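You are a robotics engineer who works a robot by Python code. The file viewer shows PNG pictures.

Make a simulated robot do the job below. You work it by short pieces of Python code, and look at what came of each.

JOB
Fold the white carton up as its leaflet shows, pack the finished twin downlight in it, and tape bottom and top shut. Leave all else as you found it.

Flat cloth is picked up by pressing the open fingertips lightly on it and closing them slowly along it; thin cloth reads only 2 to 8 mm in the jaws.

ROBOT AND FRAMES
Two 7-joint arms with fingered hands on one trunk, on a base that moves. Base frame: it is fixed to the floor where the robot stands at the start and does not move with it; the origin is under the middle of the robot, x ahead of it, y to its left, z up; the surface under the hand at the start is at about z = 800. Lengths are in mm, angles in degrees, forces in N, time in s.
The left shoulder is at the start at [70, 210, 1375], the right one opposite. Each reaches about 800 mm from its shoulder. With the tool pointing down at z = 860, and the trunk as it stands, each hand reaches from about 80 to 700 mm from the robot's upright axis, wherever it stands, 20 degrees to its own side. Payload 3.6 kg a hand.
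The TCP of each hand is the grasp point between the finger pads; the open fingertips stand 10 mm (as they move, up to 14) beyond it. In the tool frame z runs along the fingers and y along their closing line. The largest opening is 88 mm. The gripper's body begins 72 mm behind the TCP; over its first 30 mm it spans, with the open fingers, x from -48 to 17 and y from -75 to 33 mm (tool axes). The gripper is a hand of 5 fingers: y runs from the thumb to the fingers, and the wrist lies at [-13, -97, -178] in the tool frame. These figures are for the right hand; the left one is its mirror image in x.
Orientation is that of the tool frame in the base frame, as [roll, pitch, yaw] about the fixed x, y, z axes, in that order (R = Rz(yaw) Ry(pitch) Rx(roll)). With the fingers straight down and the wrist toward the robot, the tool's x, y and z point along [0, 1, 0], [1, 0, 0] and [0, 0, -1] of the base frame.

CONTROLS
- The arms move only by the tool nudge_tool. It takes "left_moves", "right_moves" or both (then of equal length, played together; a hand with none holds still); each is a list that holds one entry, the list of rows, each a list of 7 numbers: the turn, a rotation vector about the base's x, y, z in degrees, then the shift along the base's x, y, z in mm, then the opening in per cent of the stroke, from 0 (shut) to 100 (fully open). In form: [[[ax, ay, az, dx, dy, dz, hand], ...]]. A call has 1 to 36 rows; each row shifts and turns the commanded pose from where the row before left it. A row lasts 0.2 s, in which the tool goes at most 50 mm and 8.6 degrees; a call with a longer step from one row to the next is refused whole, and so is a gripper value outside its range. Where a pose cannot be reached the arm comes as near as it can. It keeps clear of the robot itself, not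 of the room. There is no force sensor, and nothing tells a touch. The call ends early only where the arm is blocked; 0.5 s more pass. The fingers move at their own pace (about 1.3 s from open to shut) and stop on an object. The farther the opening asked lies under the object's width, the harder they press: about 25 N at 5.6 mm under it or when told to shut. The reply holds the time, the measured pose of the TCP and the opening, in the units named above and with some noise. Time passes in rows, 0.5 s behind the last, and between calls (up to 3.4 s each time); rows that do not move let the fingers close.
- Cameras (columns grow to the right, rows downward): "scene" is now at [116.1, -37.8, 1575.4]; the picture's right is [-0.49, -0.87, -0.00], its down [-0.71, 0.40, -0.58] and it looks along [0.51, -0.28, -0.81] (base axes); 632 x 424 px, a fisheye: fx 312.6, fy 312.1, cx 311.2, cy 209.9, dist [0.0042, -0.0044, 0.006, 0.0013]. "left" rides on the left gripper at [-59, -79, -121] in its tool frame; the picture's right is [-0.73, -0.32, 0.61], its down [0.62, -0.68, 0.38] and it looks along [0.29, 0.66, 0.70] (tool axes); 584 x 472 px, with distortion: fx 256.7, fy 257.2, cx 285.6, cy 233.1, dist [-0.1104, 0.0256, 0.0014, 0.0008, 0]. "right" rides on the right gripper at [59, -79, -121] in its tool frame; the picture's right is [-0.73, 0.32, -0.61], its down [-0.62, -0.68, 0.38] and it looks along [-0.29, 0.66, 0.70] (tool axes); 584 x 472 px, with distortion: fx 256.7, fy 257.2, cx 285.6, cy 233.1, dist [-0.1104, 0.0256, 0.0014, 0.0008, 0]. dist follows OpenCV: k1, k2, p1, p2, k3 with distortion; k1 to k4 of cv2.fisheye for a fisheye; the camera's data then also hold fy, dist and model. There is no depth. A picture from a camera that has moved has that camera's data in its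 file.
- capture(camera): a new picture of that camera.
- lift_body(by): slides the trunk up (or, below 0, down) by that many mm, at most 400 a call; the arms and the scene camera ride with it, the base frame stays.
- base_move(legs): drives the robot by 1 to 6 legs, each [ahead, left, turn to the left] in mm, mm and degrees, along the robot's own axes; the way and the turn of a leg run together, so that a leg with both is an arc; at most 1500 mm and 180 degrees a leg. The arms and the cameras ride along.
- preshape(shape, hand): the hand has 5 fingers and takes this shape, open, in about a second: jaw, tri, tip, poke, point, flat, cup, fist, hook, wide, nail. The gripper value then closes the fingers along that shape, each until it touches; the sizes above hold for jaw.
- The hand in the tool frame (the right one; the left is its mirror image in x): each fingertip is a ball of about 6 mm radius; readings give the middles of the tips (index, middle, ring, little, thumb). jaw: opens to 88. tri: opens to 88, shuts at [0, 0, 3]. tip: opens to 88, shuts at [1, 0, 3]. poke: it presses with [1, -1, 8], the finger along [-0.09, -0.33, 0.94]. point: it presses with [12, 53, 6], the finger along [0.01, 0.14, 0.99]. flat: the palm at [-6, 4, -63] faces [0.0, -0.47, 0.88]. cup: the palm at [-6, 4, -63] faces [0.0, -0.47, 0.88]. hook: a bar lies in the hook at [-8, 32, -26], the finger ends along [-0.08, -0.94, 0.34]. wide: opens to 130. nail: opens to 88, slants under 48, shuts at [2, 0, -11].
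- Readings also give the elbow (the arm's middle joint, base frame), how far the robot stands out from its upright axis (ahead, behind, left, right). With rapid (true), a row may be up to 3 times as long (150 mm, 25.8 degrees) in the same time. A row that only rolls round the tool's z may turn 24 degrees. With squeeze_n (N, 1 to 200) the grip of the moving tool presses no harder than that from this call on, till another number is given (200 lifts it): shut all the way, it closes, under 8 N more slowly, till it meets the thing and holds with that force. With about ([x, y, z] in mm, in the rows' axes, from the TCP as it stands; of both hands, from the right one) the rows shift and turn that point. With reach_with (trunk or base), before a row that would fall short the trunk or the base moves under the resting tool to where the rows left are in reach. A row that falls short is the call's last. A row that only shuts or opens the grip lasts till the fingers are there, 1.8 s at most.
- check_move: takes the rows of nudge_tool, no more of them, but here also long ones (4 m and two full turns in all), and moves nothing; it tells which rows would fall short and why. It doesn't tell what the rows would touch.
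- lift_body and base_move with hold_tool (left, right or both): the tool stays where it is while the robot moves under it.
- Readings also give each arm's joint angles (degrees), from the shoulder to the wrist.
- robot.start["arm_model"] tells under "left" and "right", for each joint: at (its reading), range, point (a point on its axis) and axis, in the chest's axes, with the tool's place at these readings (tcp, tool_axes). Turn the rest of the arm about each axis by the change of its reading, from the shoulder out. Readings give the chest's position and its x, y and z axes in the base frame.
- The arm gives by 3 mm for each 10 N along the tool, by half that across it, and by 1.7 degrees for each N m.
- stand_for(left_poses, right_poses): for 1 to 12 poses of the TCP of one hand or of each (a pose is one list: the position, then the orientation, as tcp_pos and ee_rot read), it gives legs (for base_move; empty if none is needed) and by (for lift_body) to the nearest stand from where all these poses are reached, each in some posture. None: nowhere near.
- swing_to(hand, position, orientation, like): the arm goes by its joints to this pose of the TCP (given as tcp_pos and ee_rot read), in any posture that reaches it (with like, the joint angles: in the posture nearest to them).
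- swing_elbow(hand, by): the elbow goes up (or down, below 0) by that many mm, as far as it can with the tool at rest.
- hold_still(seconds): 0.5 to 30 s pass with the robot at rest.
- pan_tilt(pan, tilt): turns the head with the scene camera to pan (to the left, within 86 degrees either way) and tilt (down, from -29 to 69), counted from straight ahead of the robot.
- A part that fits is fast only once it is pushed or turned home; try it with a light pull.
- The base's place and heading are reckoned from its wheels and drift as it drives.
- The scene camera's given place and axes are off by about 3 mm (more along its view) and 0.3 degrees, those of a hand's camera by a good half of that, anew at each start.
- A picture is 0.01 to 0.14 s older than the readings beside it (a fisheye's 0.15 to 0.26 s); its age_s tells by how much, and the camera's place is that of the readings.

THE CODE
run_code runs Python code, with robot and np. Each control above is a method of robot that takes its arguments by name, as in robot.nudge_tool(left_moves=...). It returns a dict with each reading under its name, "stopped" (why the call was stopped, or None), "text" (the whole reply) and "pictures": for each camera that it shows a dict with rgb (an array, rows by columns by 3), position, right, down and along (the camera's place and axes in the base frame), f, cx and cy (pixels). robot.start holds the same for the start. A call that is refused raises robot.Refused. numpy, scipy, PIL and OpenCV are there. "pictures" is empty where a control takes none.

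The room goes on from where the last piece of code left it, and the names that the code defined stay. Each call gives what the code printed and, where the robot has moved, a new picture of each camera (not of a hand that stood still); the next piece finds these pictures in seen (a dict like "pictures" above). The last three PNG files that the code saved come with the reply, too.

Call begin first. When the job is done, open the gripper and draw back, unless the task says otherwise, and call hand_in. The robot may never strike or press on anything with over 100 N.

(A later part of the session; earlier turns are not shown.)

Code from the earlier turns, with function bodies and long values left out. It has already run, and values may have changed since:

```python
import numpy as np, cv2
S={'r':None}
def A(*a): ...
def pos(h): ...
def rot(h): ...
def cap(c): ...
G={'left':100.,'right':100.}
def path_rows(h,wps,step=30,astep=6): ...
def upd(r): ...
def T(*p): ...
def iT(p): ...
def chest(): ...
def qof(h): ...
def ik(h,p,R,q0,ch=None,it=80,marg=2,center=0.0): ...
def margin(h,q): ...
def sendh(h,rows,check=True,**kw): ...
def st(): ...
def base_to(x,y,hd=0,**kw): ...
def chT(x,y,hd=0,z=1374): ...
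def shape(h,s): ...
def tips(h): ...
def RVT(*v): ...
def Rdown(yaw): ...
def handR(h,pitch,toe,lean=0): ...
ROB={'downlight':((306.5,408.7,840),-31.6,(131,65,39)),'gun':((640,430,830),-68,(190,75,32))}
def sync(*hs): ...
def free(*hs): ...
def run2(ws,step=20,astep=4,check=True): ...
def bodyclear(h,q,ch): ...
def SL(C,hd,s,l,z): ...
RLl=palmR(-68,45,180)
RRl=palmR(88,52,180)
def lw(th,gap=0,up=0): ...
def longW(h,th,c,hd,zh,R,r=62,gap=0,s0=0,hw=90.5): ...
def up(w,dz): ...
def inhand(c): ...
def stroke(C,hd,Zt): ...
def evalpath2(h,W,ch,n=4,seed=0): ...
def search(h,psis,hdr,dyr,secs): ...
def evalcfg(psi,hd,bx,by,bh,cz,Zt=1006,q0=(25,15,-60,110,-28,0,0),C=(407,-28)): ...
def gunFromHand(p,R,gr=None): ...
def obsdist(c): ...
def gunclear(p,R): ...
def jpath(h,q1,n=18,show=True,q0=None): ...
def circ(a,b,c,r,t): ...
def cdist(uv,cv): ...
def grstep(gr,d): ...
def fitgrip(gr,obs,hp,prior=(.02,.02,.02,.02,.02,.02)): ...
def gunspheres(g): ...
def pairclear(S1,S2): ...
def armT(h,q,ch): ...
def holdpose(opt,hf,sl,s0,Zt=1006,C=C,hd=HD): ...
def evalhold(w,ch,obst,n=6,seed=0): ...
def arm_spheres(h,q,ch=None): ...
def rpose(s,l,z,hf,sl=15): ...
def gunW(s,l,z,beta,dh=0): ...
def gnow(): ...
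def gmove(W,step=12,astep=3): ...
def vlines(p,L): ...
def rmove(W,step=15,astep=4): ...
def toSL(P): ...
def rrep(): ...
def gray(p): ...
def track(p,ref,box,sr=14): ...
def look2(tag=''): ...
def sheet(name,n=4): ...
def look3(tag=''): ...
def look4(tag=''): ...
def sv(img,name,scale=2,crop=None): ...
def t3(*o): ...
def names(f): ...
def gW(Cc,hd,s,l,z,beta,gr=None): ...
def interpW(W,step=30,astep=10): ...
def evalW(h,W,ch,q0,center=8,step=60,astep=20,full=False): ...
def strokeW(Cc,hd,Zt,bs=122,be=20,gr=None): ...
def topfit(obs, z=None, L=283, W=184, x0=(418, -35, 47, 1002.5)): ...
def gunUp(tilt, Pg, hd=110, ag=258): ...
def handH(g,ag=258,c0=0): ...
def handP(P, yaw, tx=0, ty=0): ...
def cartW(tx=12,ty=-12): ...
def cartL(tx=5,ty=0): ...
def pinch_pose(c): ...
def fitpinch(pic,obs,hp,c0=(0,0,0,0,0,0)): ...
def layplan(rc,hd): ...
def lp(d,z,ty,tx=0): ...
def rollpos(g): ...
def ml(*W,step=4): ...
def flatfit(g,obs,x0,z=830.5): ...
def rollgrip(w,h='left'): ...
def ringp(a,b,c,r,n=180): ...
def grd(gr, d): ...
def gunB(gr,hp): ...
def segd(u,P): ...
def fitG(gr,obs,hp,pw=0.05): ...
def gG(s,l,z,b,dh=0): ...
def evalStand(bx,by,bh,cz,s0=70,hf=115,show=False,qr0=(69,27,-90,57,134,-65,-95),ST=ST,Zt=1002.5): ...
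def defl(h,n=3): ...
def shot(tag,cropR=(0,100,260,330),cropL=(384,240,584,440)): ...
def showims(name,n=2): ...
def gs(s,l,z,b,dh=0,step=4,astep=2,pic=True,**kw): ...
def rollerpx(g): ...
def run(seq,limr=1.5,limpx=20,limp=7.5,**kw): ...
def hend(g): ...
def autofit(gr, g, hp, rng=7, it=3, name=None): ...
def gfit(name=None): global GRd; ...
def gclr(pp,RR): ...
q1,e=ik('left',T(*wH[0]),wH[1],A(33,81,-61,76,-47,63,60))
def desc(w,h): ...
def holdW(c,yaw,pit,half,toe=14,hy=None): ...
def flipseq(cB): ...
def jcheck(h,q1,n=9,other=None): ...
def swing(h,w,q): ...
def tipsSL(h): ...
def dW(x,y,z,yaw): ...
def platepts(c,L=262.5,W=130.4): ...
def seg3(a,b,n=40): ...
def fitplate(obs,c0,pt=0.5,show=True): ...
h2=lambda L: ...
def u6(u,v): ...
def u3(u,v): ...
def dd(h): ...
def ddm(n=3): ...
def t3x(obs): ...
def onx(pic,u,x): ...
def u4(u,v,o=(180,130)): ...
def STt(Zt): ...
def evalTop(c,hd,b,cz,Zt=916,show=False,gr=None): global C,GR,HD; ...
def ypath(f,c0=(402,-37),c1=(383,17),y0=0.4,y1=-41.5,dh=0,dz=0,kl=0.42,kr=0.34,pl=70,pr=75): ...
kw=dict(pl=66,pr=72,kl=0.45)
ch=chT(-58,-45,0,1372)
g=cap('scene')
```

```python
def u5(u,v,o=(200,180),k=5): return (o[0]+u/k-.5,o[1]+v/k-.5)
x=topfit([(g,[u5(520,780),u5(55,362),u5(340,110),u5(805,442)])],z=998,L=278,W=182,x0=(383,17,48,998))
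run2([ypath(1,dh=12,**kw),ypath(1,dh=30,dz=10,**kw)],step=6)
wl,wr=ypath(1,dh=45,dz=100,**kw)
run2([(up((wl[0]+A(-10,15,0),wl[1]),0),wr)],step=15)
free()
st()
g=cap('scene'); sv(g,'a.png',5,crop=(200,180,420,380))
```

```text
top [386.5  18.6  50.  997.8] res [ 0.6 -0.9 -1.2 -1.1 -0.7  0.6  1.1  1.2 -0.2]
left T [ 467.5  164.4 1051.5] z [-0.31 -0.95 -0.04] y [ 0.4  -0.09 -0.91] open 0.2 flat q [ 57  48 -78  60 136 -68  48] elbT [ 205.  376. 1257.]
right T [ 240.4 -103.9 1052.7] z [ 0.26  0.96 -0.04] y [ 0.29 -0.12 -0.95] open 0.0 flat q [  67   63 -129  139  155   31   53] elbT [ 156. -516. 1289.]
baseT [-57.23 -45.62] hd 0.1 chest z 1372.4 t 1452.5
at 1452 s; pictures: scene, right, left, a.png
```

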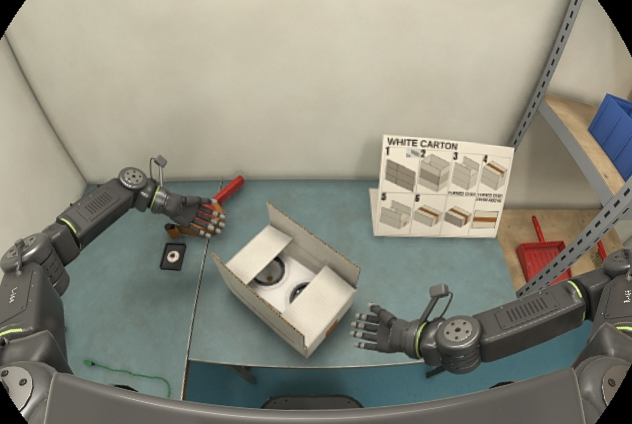

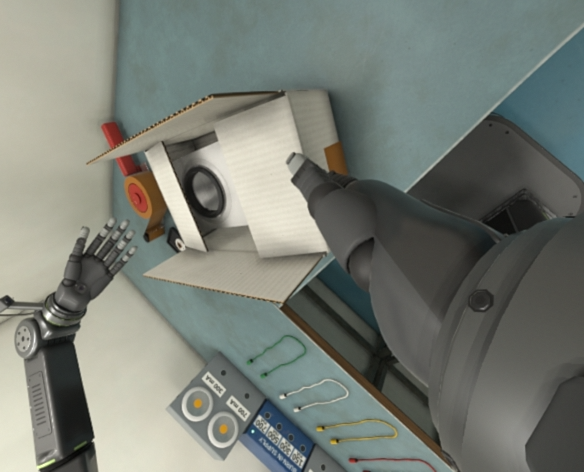

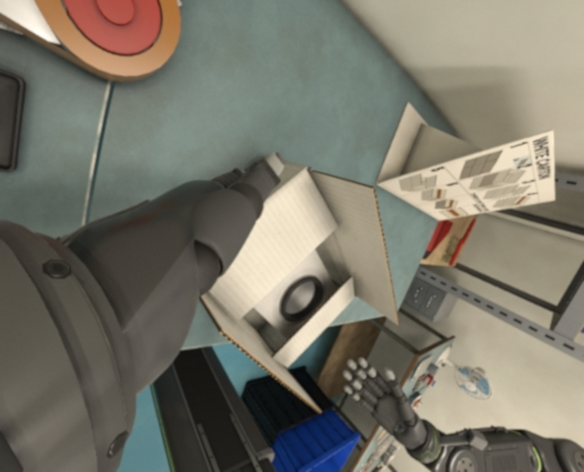

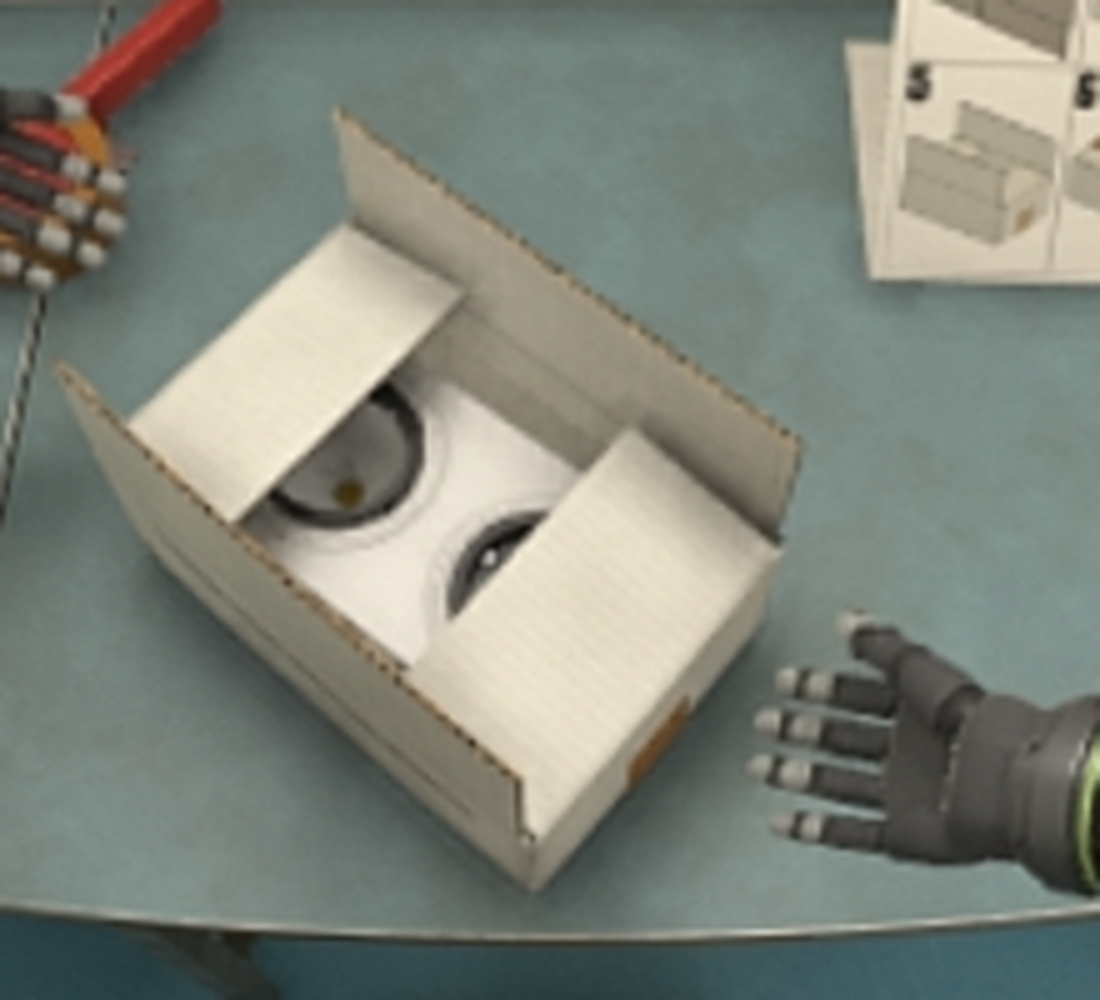

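```python
gr_=cap('right');gl_=cap('left')
sv(gr_,'a.png',4,crop=(70,80,350,320)); sv(gl_,'b.png',4,crop=(190,150,430,430))
C=A(382.5,17);HD=49.8;ROB['carton']=((382.5,17,902),HD,(142,92.5,101))
ZL=914.5
def lw2(th,gap=0,dz=0,**k): return tuple(up(longW(h,th,C,HD,ZL,R,gap=gap,**k),dz) for h,R in(('left',RLl),('right',RRl)))
def holdS(z,l=-30): return (SL(C,HD,0,l,z),Rdown(HD))
for bx,cz in ((-57,1372),(-57,1320),(-100,1372),(-100,1320),(-100,1280)):
    ch=chT(bx,-45.6,0,cz); d=A(bx+57,0,cz-1372)
    rl=evalW('left',[(iT(pos('left'))+d,rot('left')),lw2(0,30,90)[0],lw2(0,30)[0]]+[lw2(t)[0] for t in (0,30,60,90)],ch,qof('left'),full=True)
    rr=evalW('right',[(iT(pos('right'))+d,rot('right')),holdS(1080),holdS(907),holdS(1080),lw2(0,30,110)[1],lw2(0,30)[1]]+[lw2(t)[1] for t in (0,30,60,90)],ch,qof('right'),full=True)
    for h,res in (('L',rl),('R',rr)): print(bx,cz,h,'err',round(max(r[1] for r in res),1),'marg',round(min(r[2] for r in res)),'body',round(min(r[3] for r in res)),np.round(res[-1][0]).astype(int))
```

```text
-57 1372 L err 0.0 marg 8 body 169 [ -3  39 -27 102 102 -40 100]
-57 1372 R err 39.2 marg 2 body 68 [ 32  27 -57  82 101 -47 106]
-57 1320 L err 3.7 marg 2 body 178 [  6  53 -39 112 108 -28 108]
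-57 1320 R err 39.3 marg 2 body 68 [ 38  32 -61  92 102 -44 116]
-100 1372 L err 0.0 marg 8 body 175 [  4  35 -27  94 103 -43 100]
-100 1372 R err 30.6 marg 2 body 68 [ 36  22 -54  70 104 -52 100]
-100 1320 L err 0.0 marg 8 body 201 [  9  44 -33 104 104 -37 110]
-100 1320 R err 23.8 marg 2 body 68 [ 41  27 -58  80 105 -50 110]
-100 1280 L err 0.0 marg 5 body 206 [ 18  54 -44 110 109 -29 116]
-100 1280 R err 22.8 marg 2 body 68 [ 45  30 -61  86 105 -48 117]
at 1452 s; pictures: a.png, b.png
```

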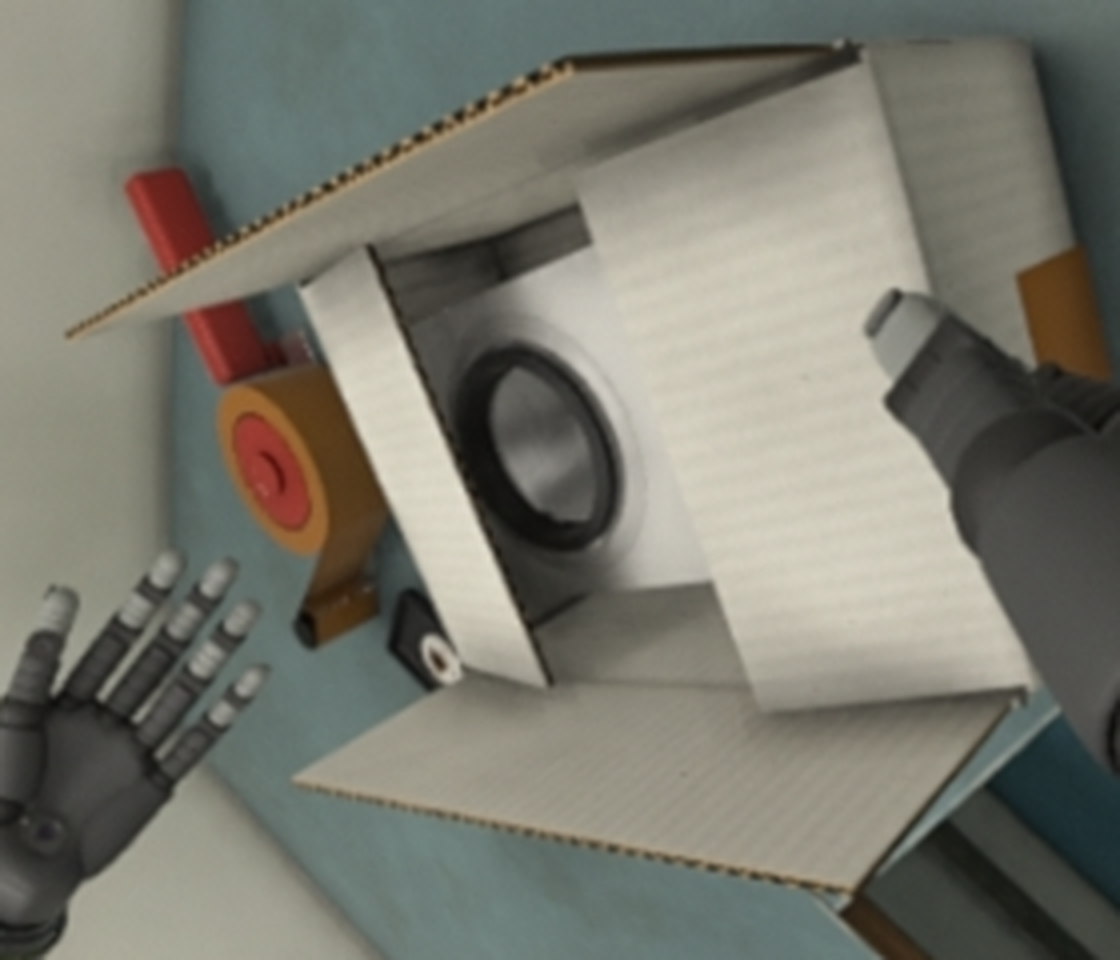

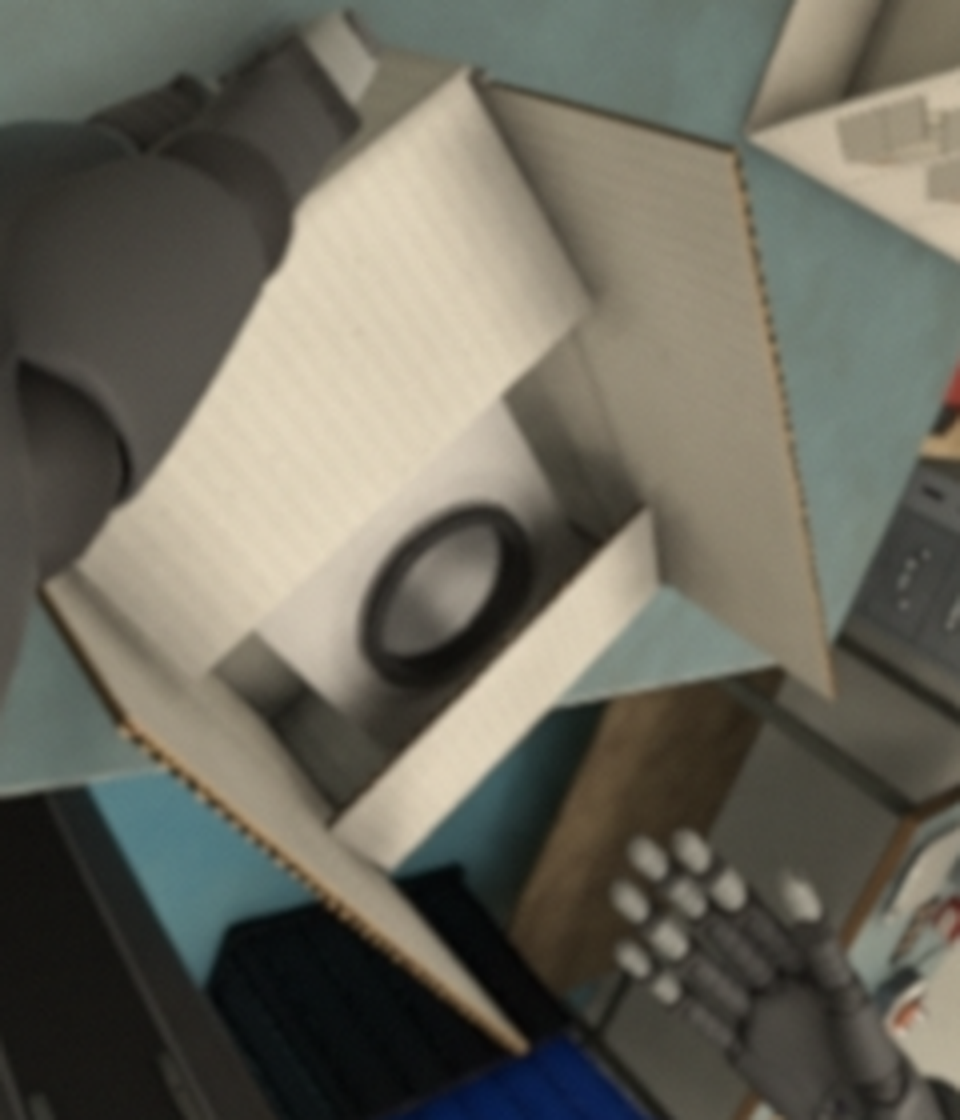

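```python
ur=lambda u,v:u5(u,v,(70,80),4); ul=lambda u,v:u5(u,v,(190,150),4)
x1=topfit([(gr_,[ur(853,892),ur(296,780),ur(68,335),ur(570,66)])],z=1002.5,L=278,W=181,x0=(383,17,48,1002))
x2=topfit([(gl_,[ul(527,1050),ul(122,724),ul(736,153),ul(834,697)])],z=1002.5,L=278,W=181,x0=(383,17,48,1002))
ch=chT(-100,-45.6,0,1372)
for n,w in (('h1080',holdS(1080)),('h1030',holdS(1030)),('h907',holdS(907)),('R0 up',lw2(0,30,110)[1]),('R0',lw2(0,30)[1]),('R90',lw2(90)[1])):
    for q0 in (qof('right'),A(40,30,-60,80,100,-50,-40),A(20,20,-30,80,0,30,0)):
        q,e=ik('right',T(*w[0]),w[1],q0,ch,it=80,center=8); print(n,np.round(w[0]),np.round(q).astype(int),round(e,1),round(margin('right',q)),round(bodyclear('right',q,ch)))
```

```text
top [ 385.6   19.5   49.  1002.7] res [-1.3 -1.1 -2.   0.6 -0.2  2.3  2.1 -0.6  0.2]
top [ 381.8   13.4   49.5 1005.7] res [ 0.5 -1.8 -0.4 -1.9 -1.7  2.1  0.2  0.4  3.2]
h1080 [ 405.   -2. 1080.] [ 111    7 -145   94  162    1  -33] 30.6 2 201
h1080 [ 405.   -2. 1080.] [ 70  25 -86  98  54 -55  29] 0.0 26 214
h1080 [ 405.   -2. 1080.] [ 68  24 -83  98  54 -56  28] 0.0 25 212
h1030 [ 405.   -2. 1030.] [ 103    7 -145   90  162    5  -38] 29.7 2 210
h1030 [ 405.   -2. 1030.] [ 61  23 -82  94  48 -53  25] 0.0 28 202
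h1030 [ 405.   -2. 1030.] [ 58  23 -79  94  47 -55  23] 0.0 26 199
h907 [405.  -2. 907.] [  83    3 -145   73  162    9  -46] 18.0 2 201
h907 [405.  -2. 907.] [ 43  16 -74  75  40 -43  10] 0.0 38 151
h907 [405.  -2. 907.] [ 41  15 -71  75  39 -44   8] 0.0 37 145
R0 up [ 525.  -53. 1176.] [ 62  23 -59  57 118 -65 105] 0.0 16 219
R0 up [ 525.  -53. 1176.] [ 62  23 -58  57 117 -66 105] 0.0 15 218
R0 up [ 525.  -53. 1176.] [ 70  26 -76  57 -45  59 -80] 0.0 22 232
R0 [ 525.  -53. 1066.] [ 56  12 -52  33 114 -69  85] 0.0 12 183
R0 [ 525.  -53. 1066.] [ 55  12 -50  33 112 -70  86] 0.0 11 182
R0 [ 525.  -53. 1066.] [  64   15  -83   33  -34   62 -101] 0.0 19 199
R90 [ 414.   -1. 1012.] [ 38  23 -59  70 108 -49  99] 0.0 32 168
R90 [ 414.   -1. 1012.] [ 37  22 -55  70 105 -51 100] 0.0 30 162
R90 [ 414.   -1. 1012.] [ 43  25 -68  70 -63  45 -84] 0.0 36 183
at 1452 s; pictures: none, as the robot has not moved
```

```python
C=A(383.5,16.5);HD=49.4;ROB['carton']=((383.5,16.5,902),HD,(142,92.5,101))
free()
run2([((iT(pos('left'))+A(-10,30,90),rot('left')),(iT(pos('right'))+A(50,-70,90),rot('right')))],step=20)
base_to(-100,-45.6,0)
st()
shape('right','wide'); G['right']=100.0
w=holdS(1085); q1,e=ik('right',T(*w[0]),w[1],A(70,25,-86,98,54,-55,29),None,it=80,center=8); print(np.round(q1),e)
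jcheck('right',q1)
print(np.round(S['r']['right_fingertips'],1))
```

```text
Traceback (most recent call last):
  File "code338", line 3, in <module>
    run2([((iT(pos('left'))+A(-10,30,90),rot('left')),(iT(pos('right'))+A(50,-70,90),rot('right')))],step=20)
    ~~~~^^^^^^^^^^^^^^^^^^^^^^^^^^^^^^^^^^^^^^^^^^^^^^^^^^^^^^^^^^^^^^^^^^^^^^^^^^^^^^^^^^^^^^^^^^^^^^^^^^^^^
  File "code131", line 30, in run2
    if short(r): raise RuntimeError('NOT MOVED '+shorttxt(r))
                 ^^^^^^^^^^^^^^^^^^^^^^^^^^^^^^^^^^^^^^^^^^^^
RuntimeError: NOT MOVED right hand would fall short: row 5, 6, 7 (row 5: joint 3, 4, 5 at its end (1 is at the shoulder); short by 18.0 mm and 0.0 degrees; another posture of the arm reaches the last pose; with reach_with the robot looks for a place from which the rows are in reach)
at 1452 s; pictures: scene
```

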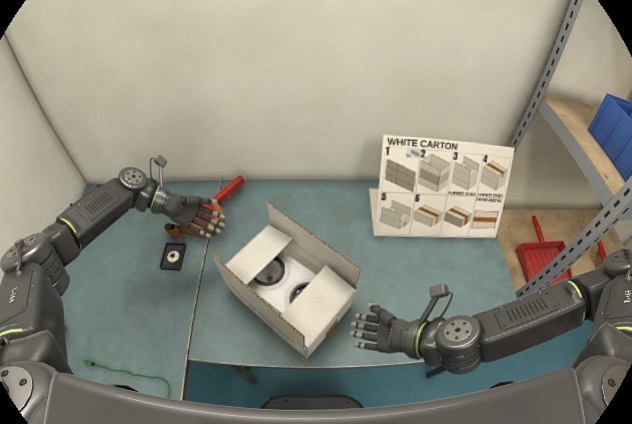

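```python
free()
Rr0=rot('right'); Rr1=handR('right',80,30)
W=[(A(270,-190,1052),Rr0),(A(340,-240,1075),Rr1),(A(420,-230,1130),Rr1)]
print(np.round(evalW('right',[(iT(pos('right')),Rr0)]+W,None,qof('right')),1))
sendh('right',path_rows('right',[(T(*w[0]),w[1]) for w in W],step=20,astep=5))
sendh('left',path_rows('left',[(T(*(iT(pos('left'))+A(-20,40,85))),rot('left'))],step=20,astep=5))
base_to(-100,-45.6,0)
st()
shape('right','wide'); G['right']=100.0
w=holdS(1085); q1,e=ik('right',T(*w[0]),w[1],A(70,25,-86,98,54,-55,29),None,it=80,center=8); print(np.round(q1),e)
jcheck('right',q1)
print(np.round(S['r']['right_fingertips'],1))
```

```text
Traceback (most recent call last):
  File "code339", line 4, in <module>
    print(np.round(evalW('right',[(iT(pos('right')),Rr0)]+W,None,qof('right')),1))
                   ~~~~~^^^^^^^^^^^^^^^^^^^^^^^^^^^^^^^^^^^^^^^^^^^^^^^^^^^^^^
  File "code205", line 15, in evalW
    res.append((q.copy(),e,margin(h,q),bodyclear(h,q,ch)))
                                       ~~~~~~~~~^^^^^^^^
  File "code137", line 2, in bodyclear
    c,C=ch;pts=fk(h,q,ch)[2];m=999
    ^^^
TypeError: cannot unpack non-iterable NoneType object
at 1452 s; pictures: none, as the robot has not moved
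```

```python
print(np.round(evalW('right',[(iT(pos('right')),Rr0)]+W,chest(),qof('right')),1))
sendh('right',path_rows('right',[(T(*w[0]),w[1]) for w in W],step=20,astep=5))
sendh('left',path_rows('left',[(T(*(iT(pos('left'))+A(-20,40,85))),rot('left'))],step=20,astep=5))
base_to(-100,-45.6,0)
st()
shape('right','wide'); G['right']=100.0
w=holdS(1085); q1,e=ik('right',T(*w[0]),w[1],A(70,25,-86,98,54,-55,29),chest(),it=80,center=8); print(np.round(q1),e)
jcheck('right',q1)
print(np.round(S['r']['right_fingertips'],1))
```

```text
[ 0.   5.1 67.9]
left T [ 409.1  204.8 1134.6] z [-0.31 -0.95 -0.04] y [ 0.39 -0.09 -0.91] open 0.2 flat q [ 63  60 -77  73 137 -73  55] elbT [ 130.  421. 1299.]
right T [ 381.7 -228.8 1128.1] z [-0.01  1.    0.03] y [ 0.18  0.03 -0.98] open 0.0 flat q [  81   68 -108   98  148  -44   76] elbT [ 111. -526. 1342.]
baseT [-99.05 -43.63] hd 0.1 chest z 1373.7 t 1459.2
[ 72.  26. -88. 100.  55. -54.  32.] 2.61804081781639e-05
   [376, -227, 1131] (142, 'carton', 'hand') 469
   [365, -196, 1115] (114, 'carton', 'hand') 438
   [357, -169, 1099] (90, 'carton', 'hand') 407
   [354, -145, 1084] (73, 'carton', 'hand') 375
   [356, -122, 1073] (66, 'carton', 'hand') 341
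   [364, -97, 1065] (66, 'carton', 'hand') 304
   [376, -70, 1064] (74, 'carton', 'hand') 265
   [391, -38, 1070] (88, 'carton', 'hand') 227
   [406, -3, 1085] (109, 'carton', 'hand') 191
[[  5.4  70.  -11.1]
 [ -8.6  72.6 -10.4]
 [-22.4  71.3 -12.4]
 [-38.8  65.  -31.9]
 [ 10.1 -63.2  -6.9]]
at 1460 s; pictures: scene, right, left
```

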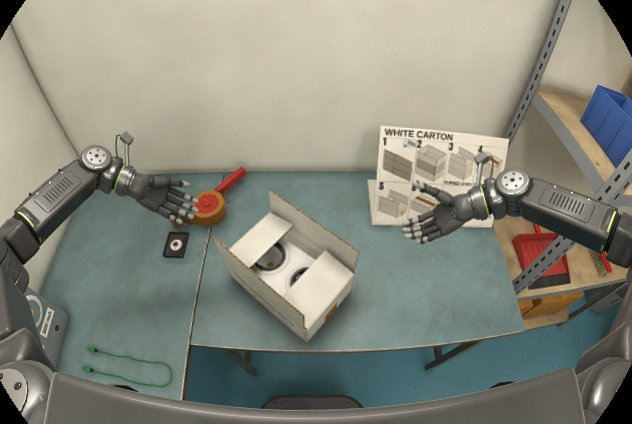

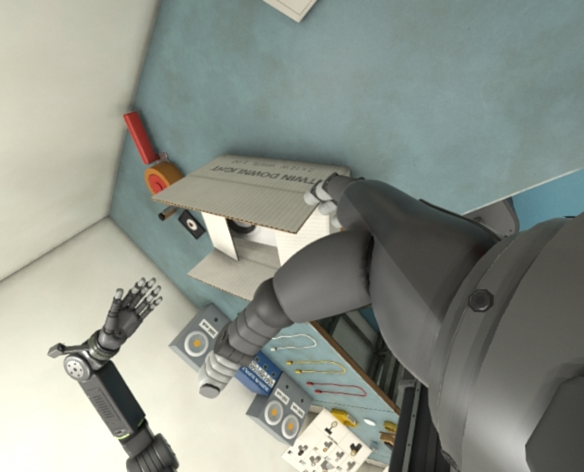

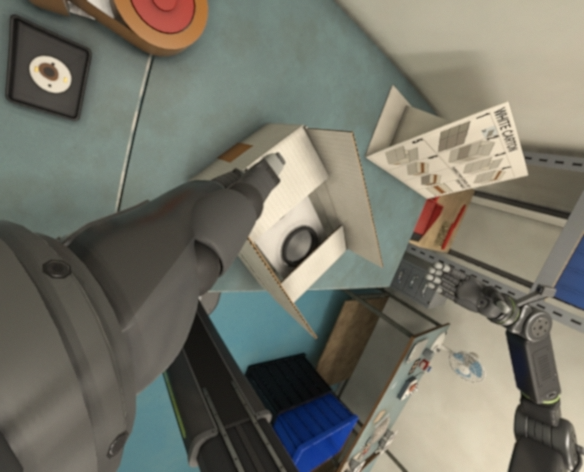

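```python
def holdS(z,l=-29):
    xv=SL((0,0),HD,0,1,0)
    return (SL(C,HD,-4,l,z),RVT(*(xv*1.5))@Rdown(HD))
w=holdS(907.5); ft=np.array(S['r']['right_fingertips'])
print(toSL(np.array([w[0]+iT(w[1]@t) for t in ft])).tolist())
swing('right',holdS(1085),q1)
free()
sendh('left',path_rows('left',[(T(*w[0]),w[1]) for w in (lw2(0,45,75)[0],lw2(0,25)[0])],step=20,astep=5))
st()
print(toSL(tips('left')).tolist())
g=cap('scene'); sv(g,'a.png',5,crop=(180,150,400,350))
```

```text
[[66.3, -23.6, 916.8], [68.8, -37.6, 916.0], [67.6, -51.4, 918.0], [61.8, -67.8, 937.7], [-67.0, -18.9, 916.1]]
left T [ 279.6  101.8 1065.9] z [ 0.36 -0.89  0.29] y [ 0.11 -0.27 -0.96] open 0.2 flat q [  0  68 -43 116 143 -23  75] elbT [ -12.  445. 1242.]
right T [ 403.4   -4.9 1083.9] z [-0.02 -0.02 -1.  ] y [ 0.65  0.76 -0.03] open 129.5 wide q [ 71  25 -86 100  55 -57  30] elbT [ 250. -359. 1281.]
baseT [-98.95 -43.61] hd 0.1 chest z 1373.4 t 1466.3
[[4.3, 125.6, 982.2], [-15.4, 129.5, 976.2], [-29.3, 140.1, 984.0], [-39.4, 164.6, 996.9], [39.3, 140.4, 1009.8]]
at 1466 s; pictures: scene, right, left, a.png
```

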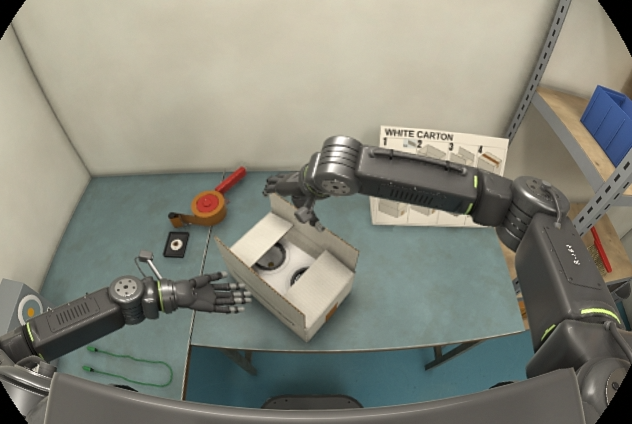

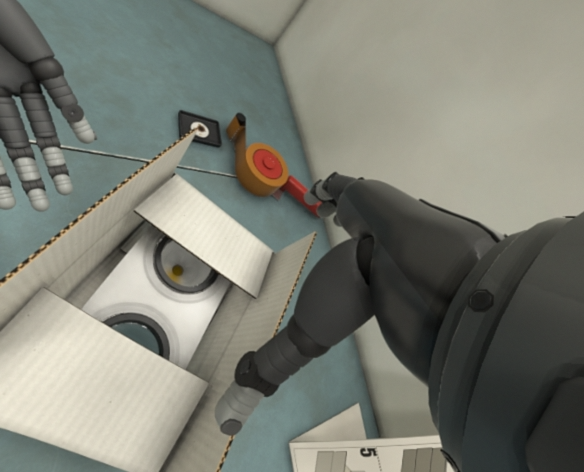

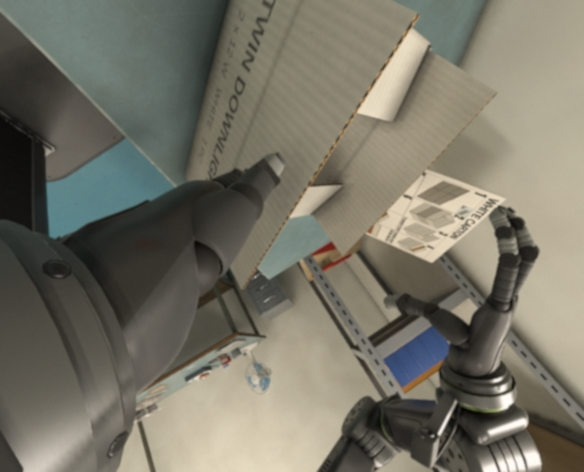

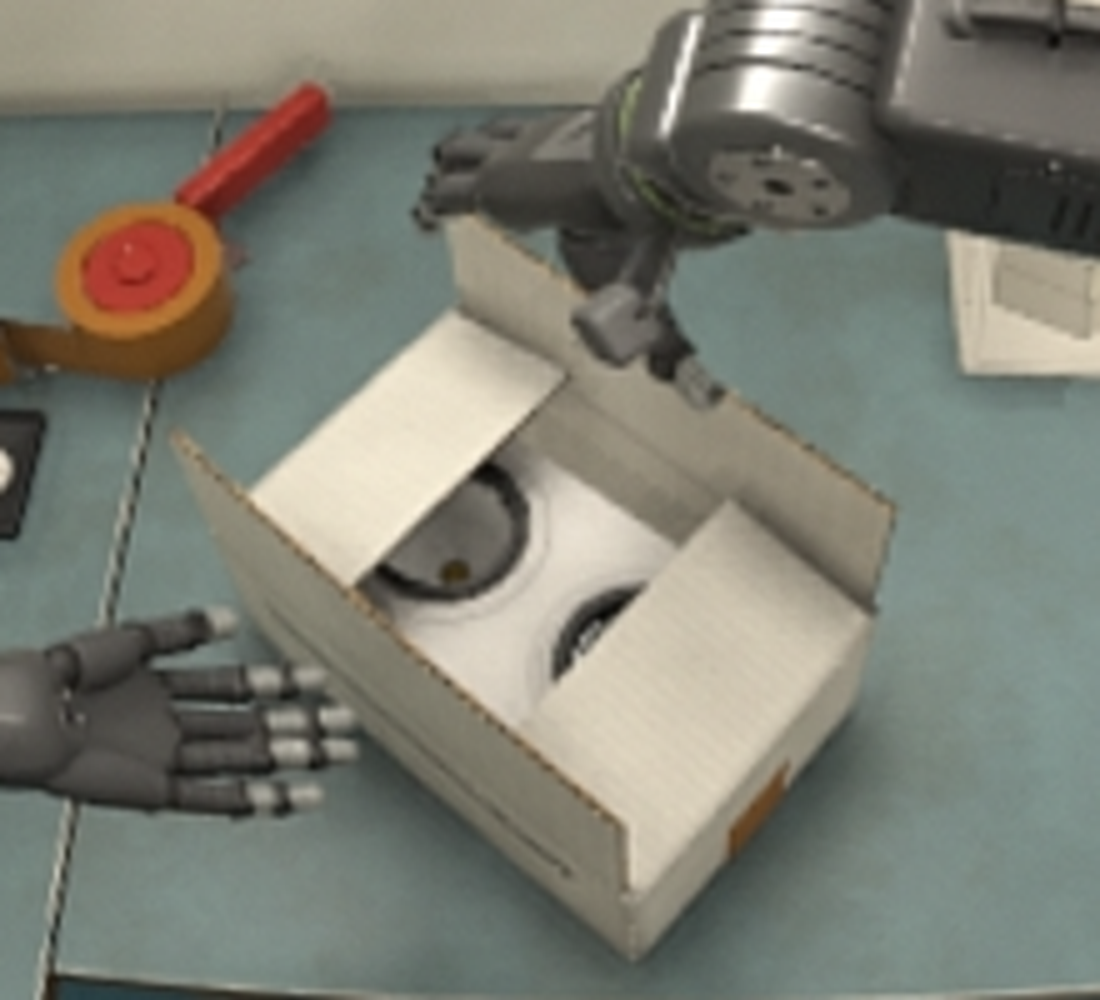

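```python
free()
sendh('right',path_rows('right',[(T(*w[0]),w[1]) for w in (holdS(1030),holdS(960))],step=20,astep=5))
print(toSL(tips('right')).tolist())
g3=cap('right'); sv(g3,'b.png',1.5)
sync()
sendh('right',path_rows('right',[(T(*w[0]),w[1]) for w in (holdS(907.5),)],step=7,astep=5))
print(toSL(tips('right')).tolist(),dd('right'))
g=cap('scene'); sv(g,'a.png',5,crop=(180,150,400,350))
```

```text
[[65.0, -24.0, 971.8], [66.0, -40.1, 970.3], [66.4, -53.7, 973.5], [61.3, -68.2, 989.6], [-75.8, -29.9, 976.0]]
[[64.9, -23.0, 917.8], [67.3, -38.3, 915.3], [66.2, -52.7, 919.7], [61.1, -67.1, 935.7], [-75.8, -28.3, 922.1]] (array([-0.3, -0.8, -0.6]), array([-0.1, -0. , -0.3]))
at 1470 s; pictures: scene, right, b.png, a.png
```

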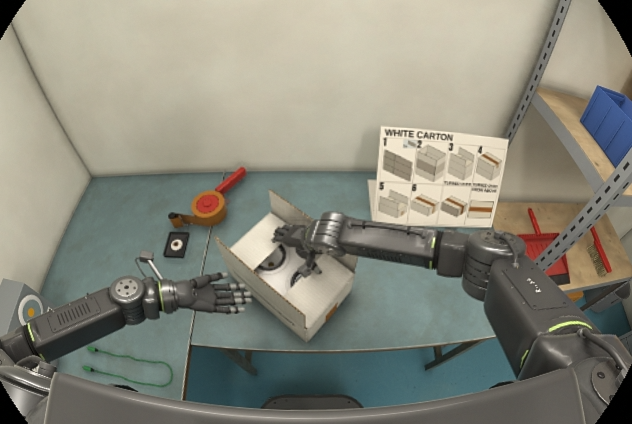

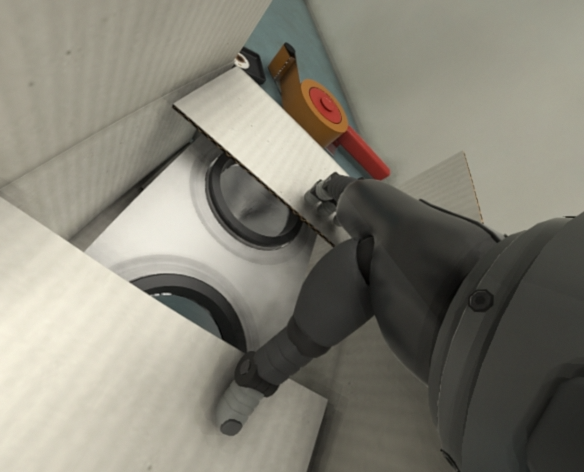

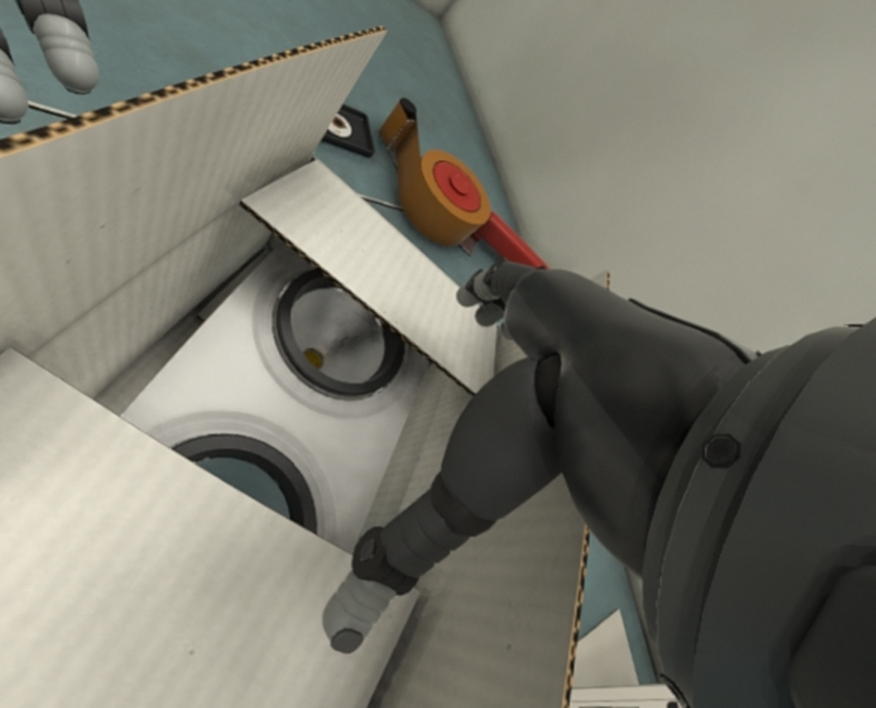

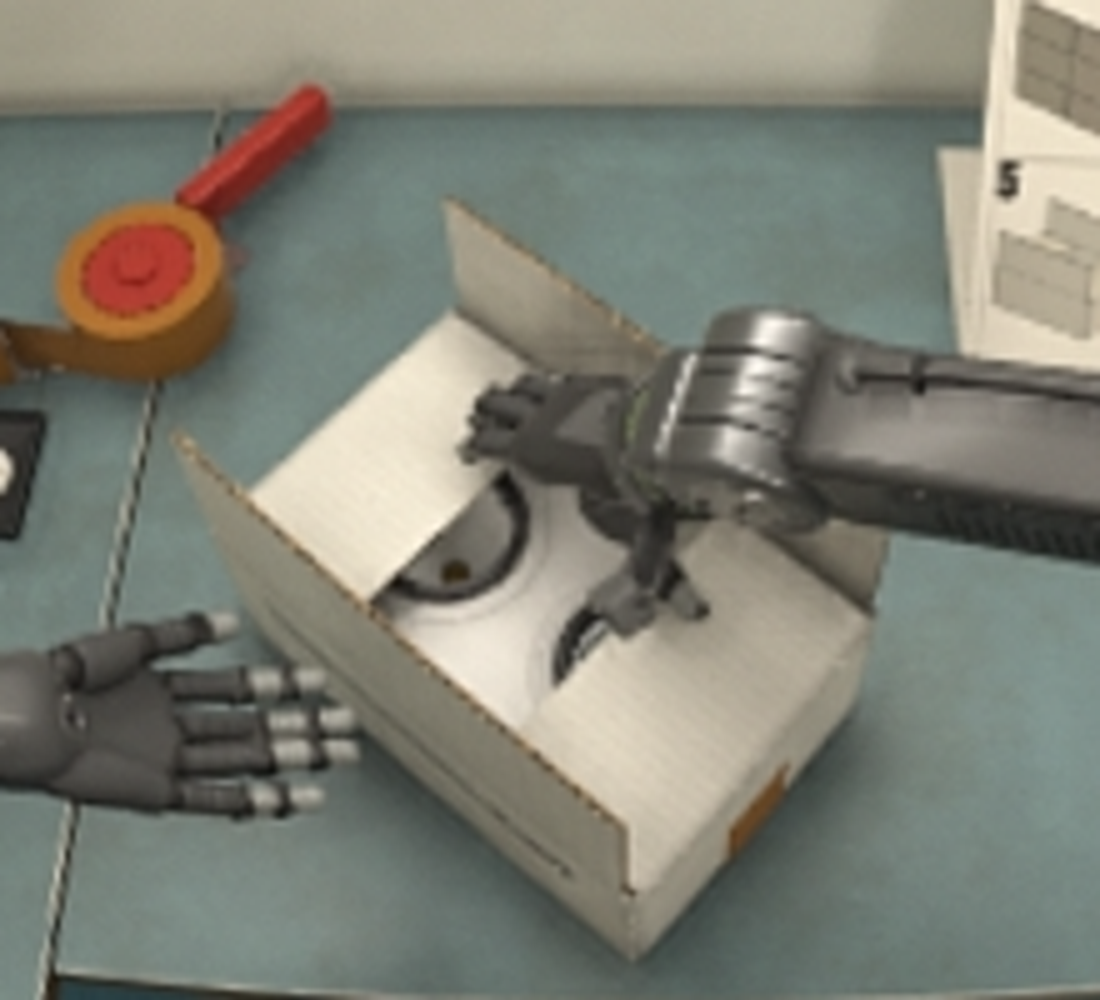

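```python
def holdS(z,l=-29,t=-1.2):
    xv=SL((0,0),HD,0,1,0)
    return (SL(C,HD,-4,l,z),RVT(*(xv*t))@Rdown(HD))
sendh('right',path_rows('right',[(T(*w[0]),w[1]) for w in (holdS(905.5),)],step=7,astep=5))
print(toSL(tips('right')).tolist())
sendh('left',path_rows('left',[(T(*w[0]),w[1]) for w in [lw2(t)[0] for t in (0,12,25)]],step=7,astep=5))
print(dd('left'))
sendh('left',path_rows('left',[(T(*w[0]),w[1]) for w in [lw2(t)[0] for t in (38,50)]],step=7,astep=5))
print(dd('left'),dd('right'),toSL(tips('left')).tolist())
g=cap('scene'); sv(g,'a.png',5,crop=(180,150,400,350))
```

```text
[[64.7, -21.3, 920.8], [66.5, -37.1, 919.1], [65.9, -51.0, 922.6], [60.0, -66.6, 939.5], [-76.1, -26.7, 918.1]]
(array([-0.1,  2.1, -1. ]), array([ 0.4,  0.7, -0.1]))
(array([-1.4,  2.9,  0.8]), array([ 0.5,  0.6, -0.1])) (array([-1.9,  0.7,  1.2]), array([ 0.1, -0.2, -0.2])) [[15.1, 49.3, 966.8], [-5.4, 53.0, 959.7], [-18.7, 63.4, 968.9], [-28.8, 87.7, 982.2], [50.1, 63.2, 994.4]]
at 1475 s; pictures: scene, right, left, a.png
```

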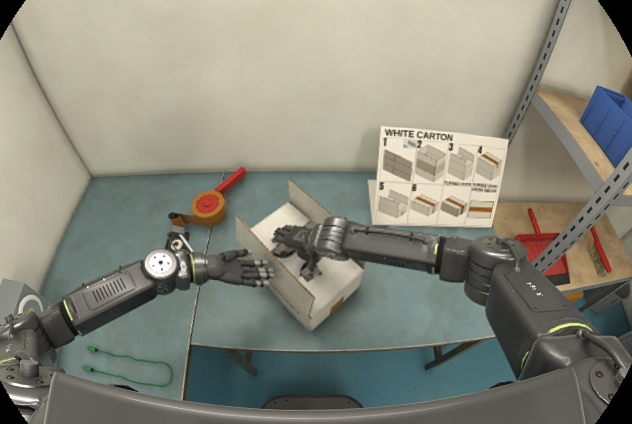

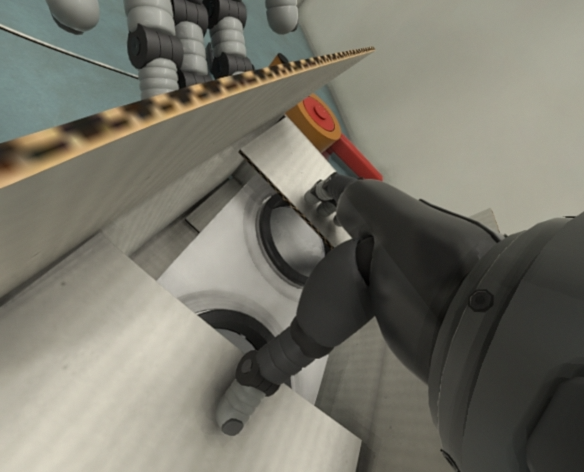

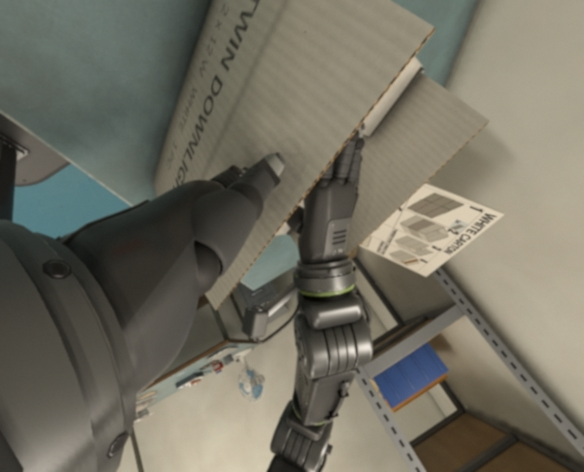

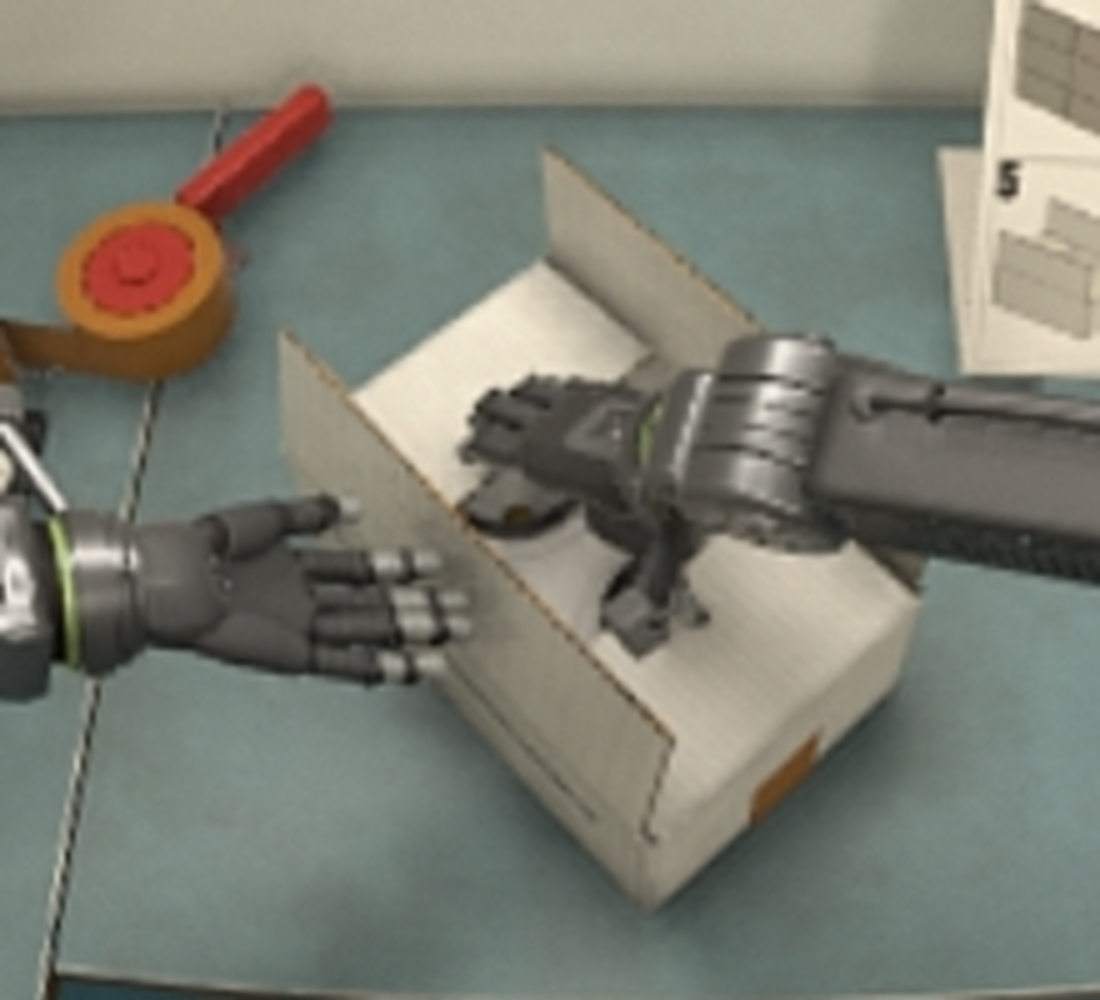

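```python
sendh('left',path_rows('left',[(T(*w[0]),w[1]) for w in [lw2(20)[0],lw2(0,30)[0]]],step=15,astep=5))
sendh('right',path_rows('right',[(T(*w[0]),w[1]) for w in (holdS(960),holdS(1075))],step=20,astep=5))
g=cap('scene'); sv(g,'a.png',5,crop=(180,150,400,350))
gr_=cap('right');gl_=cap('left')
sv(gr_,'b.png',2); sv(gl_,'c.png',2)
```

```text
at 1480 s; pictures: scene, right, left, a.png, b.png, c.png
```

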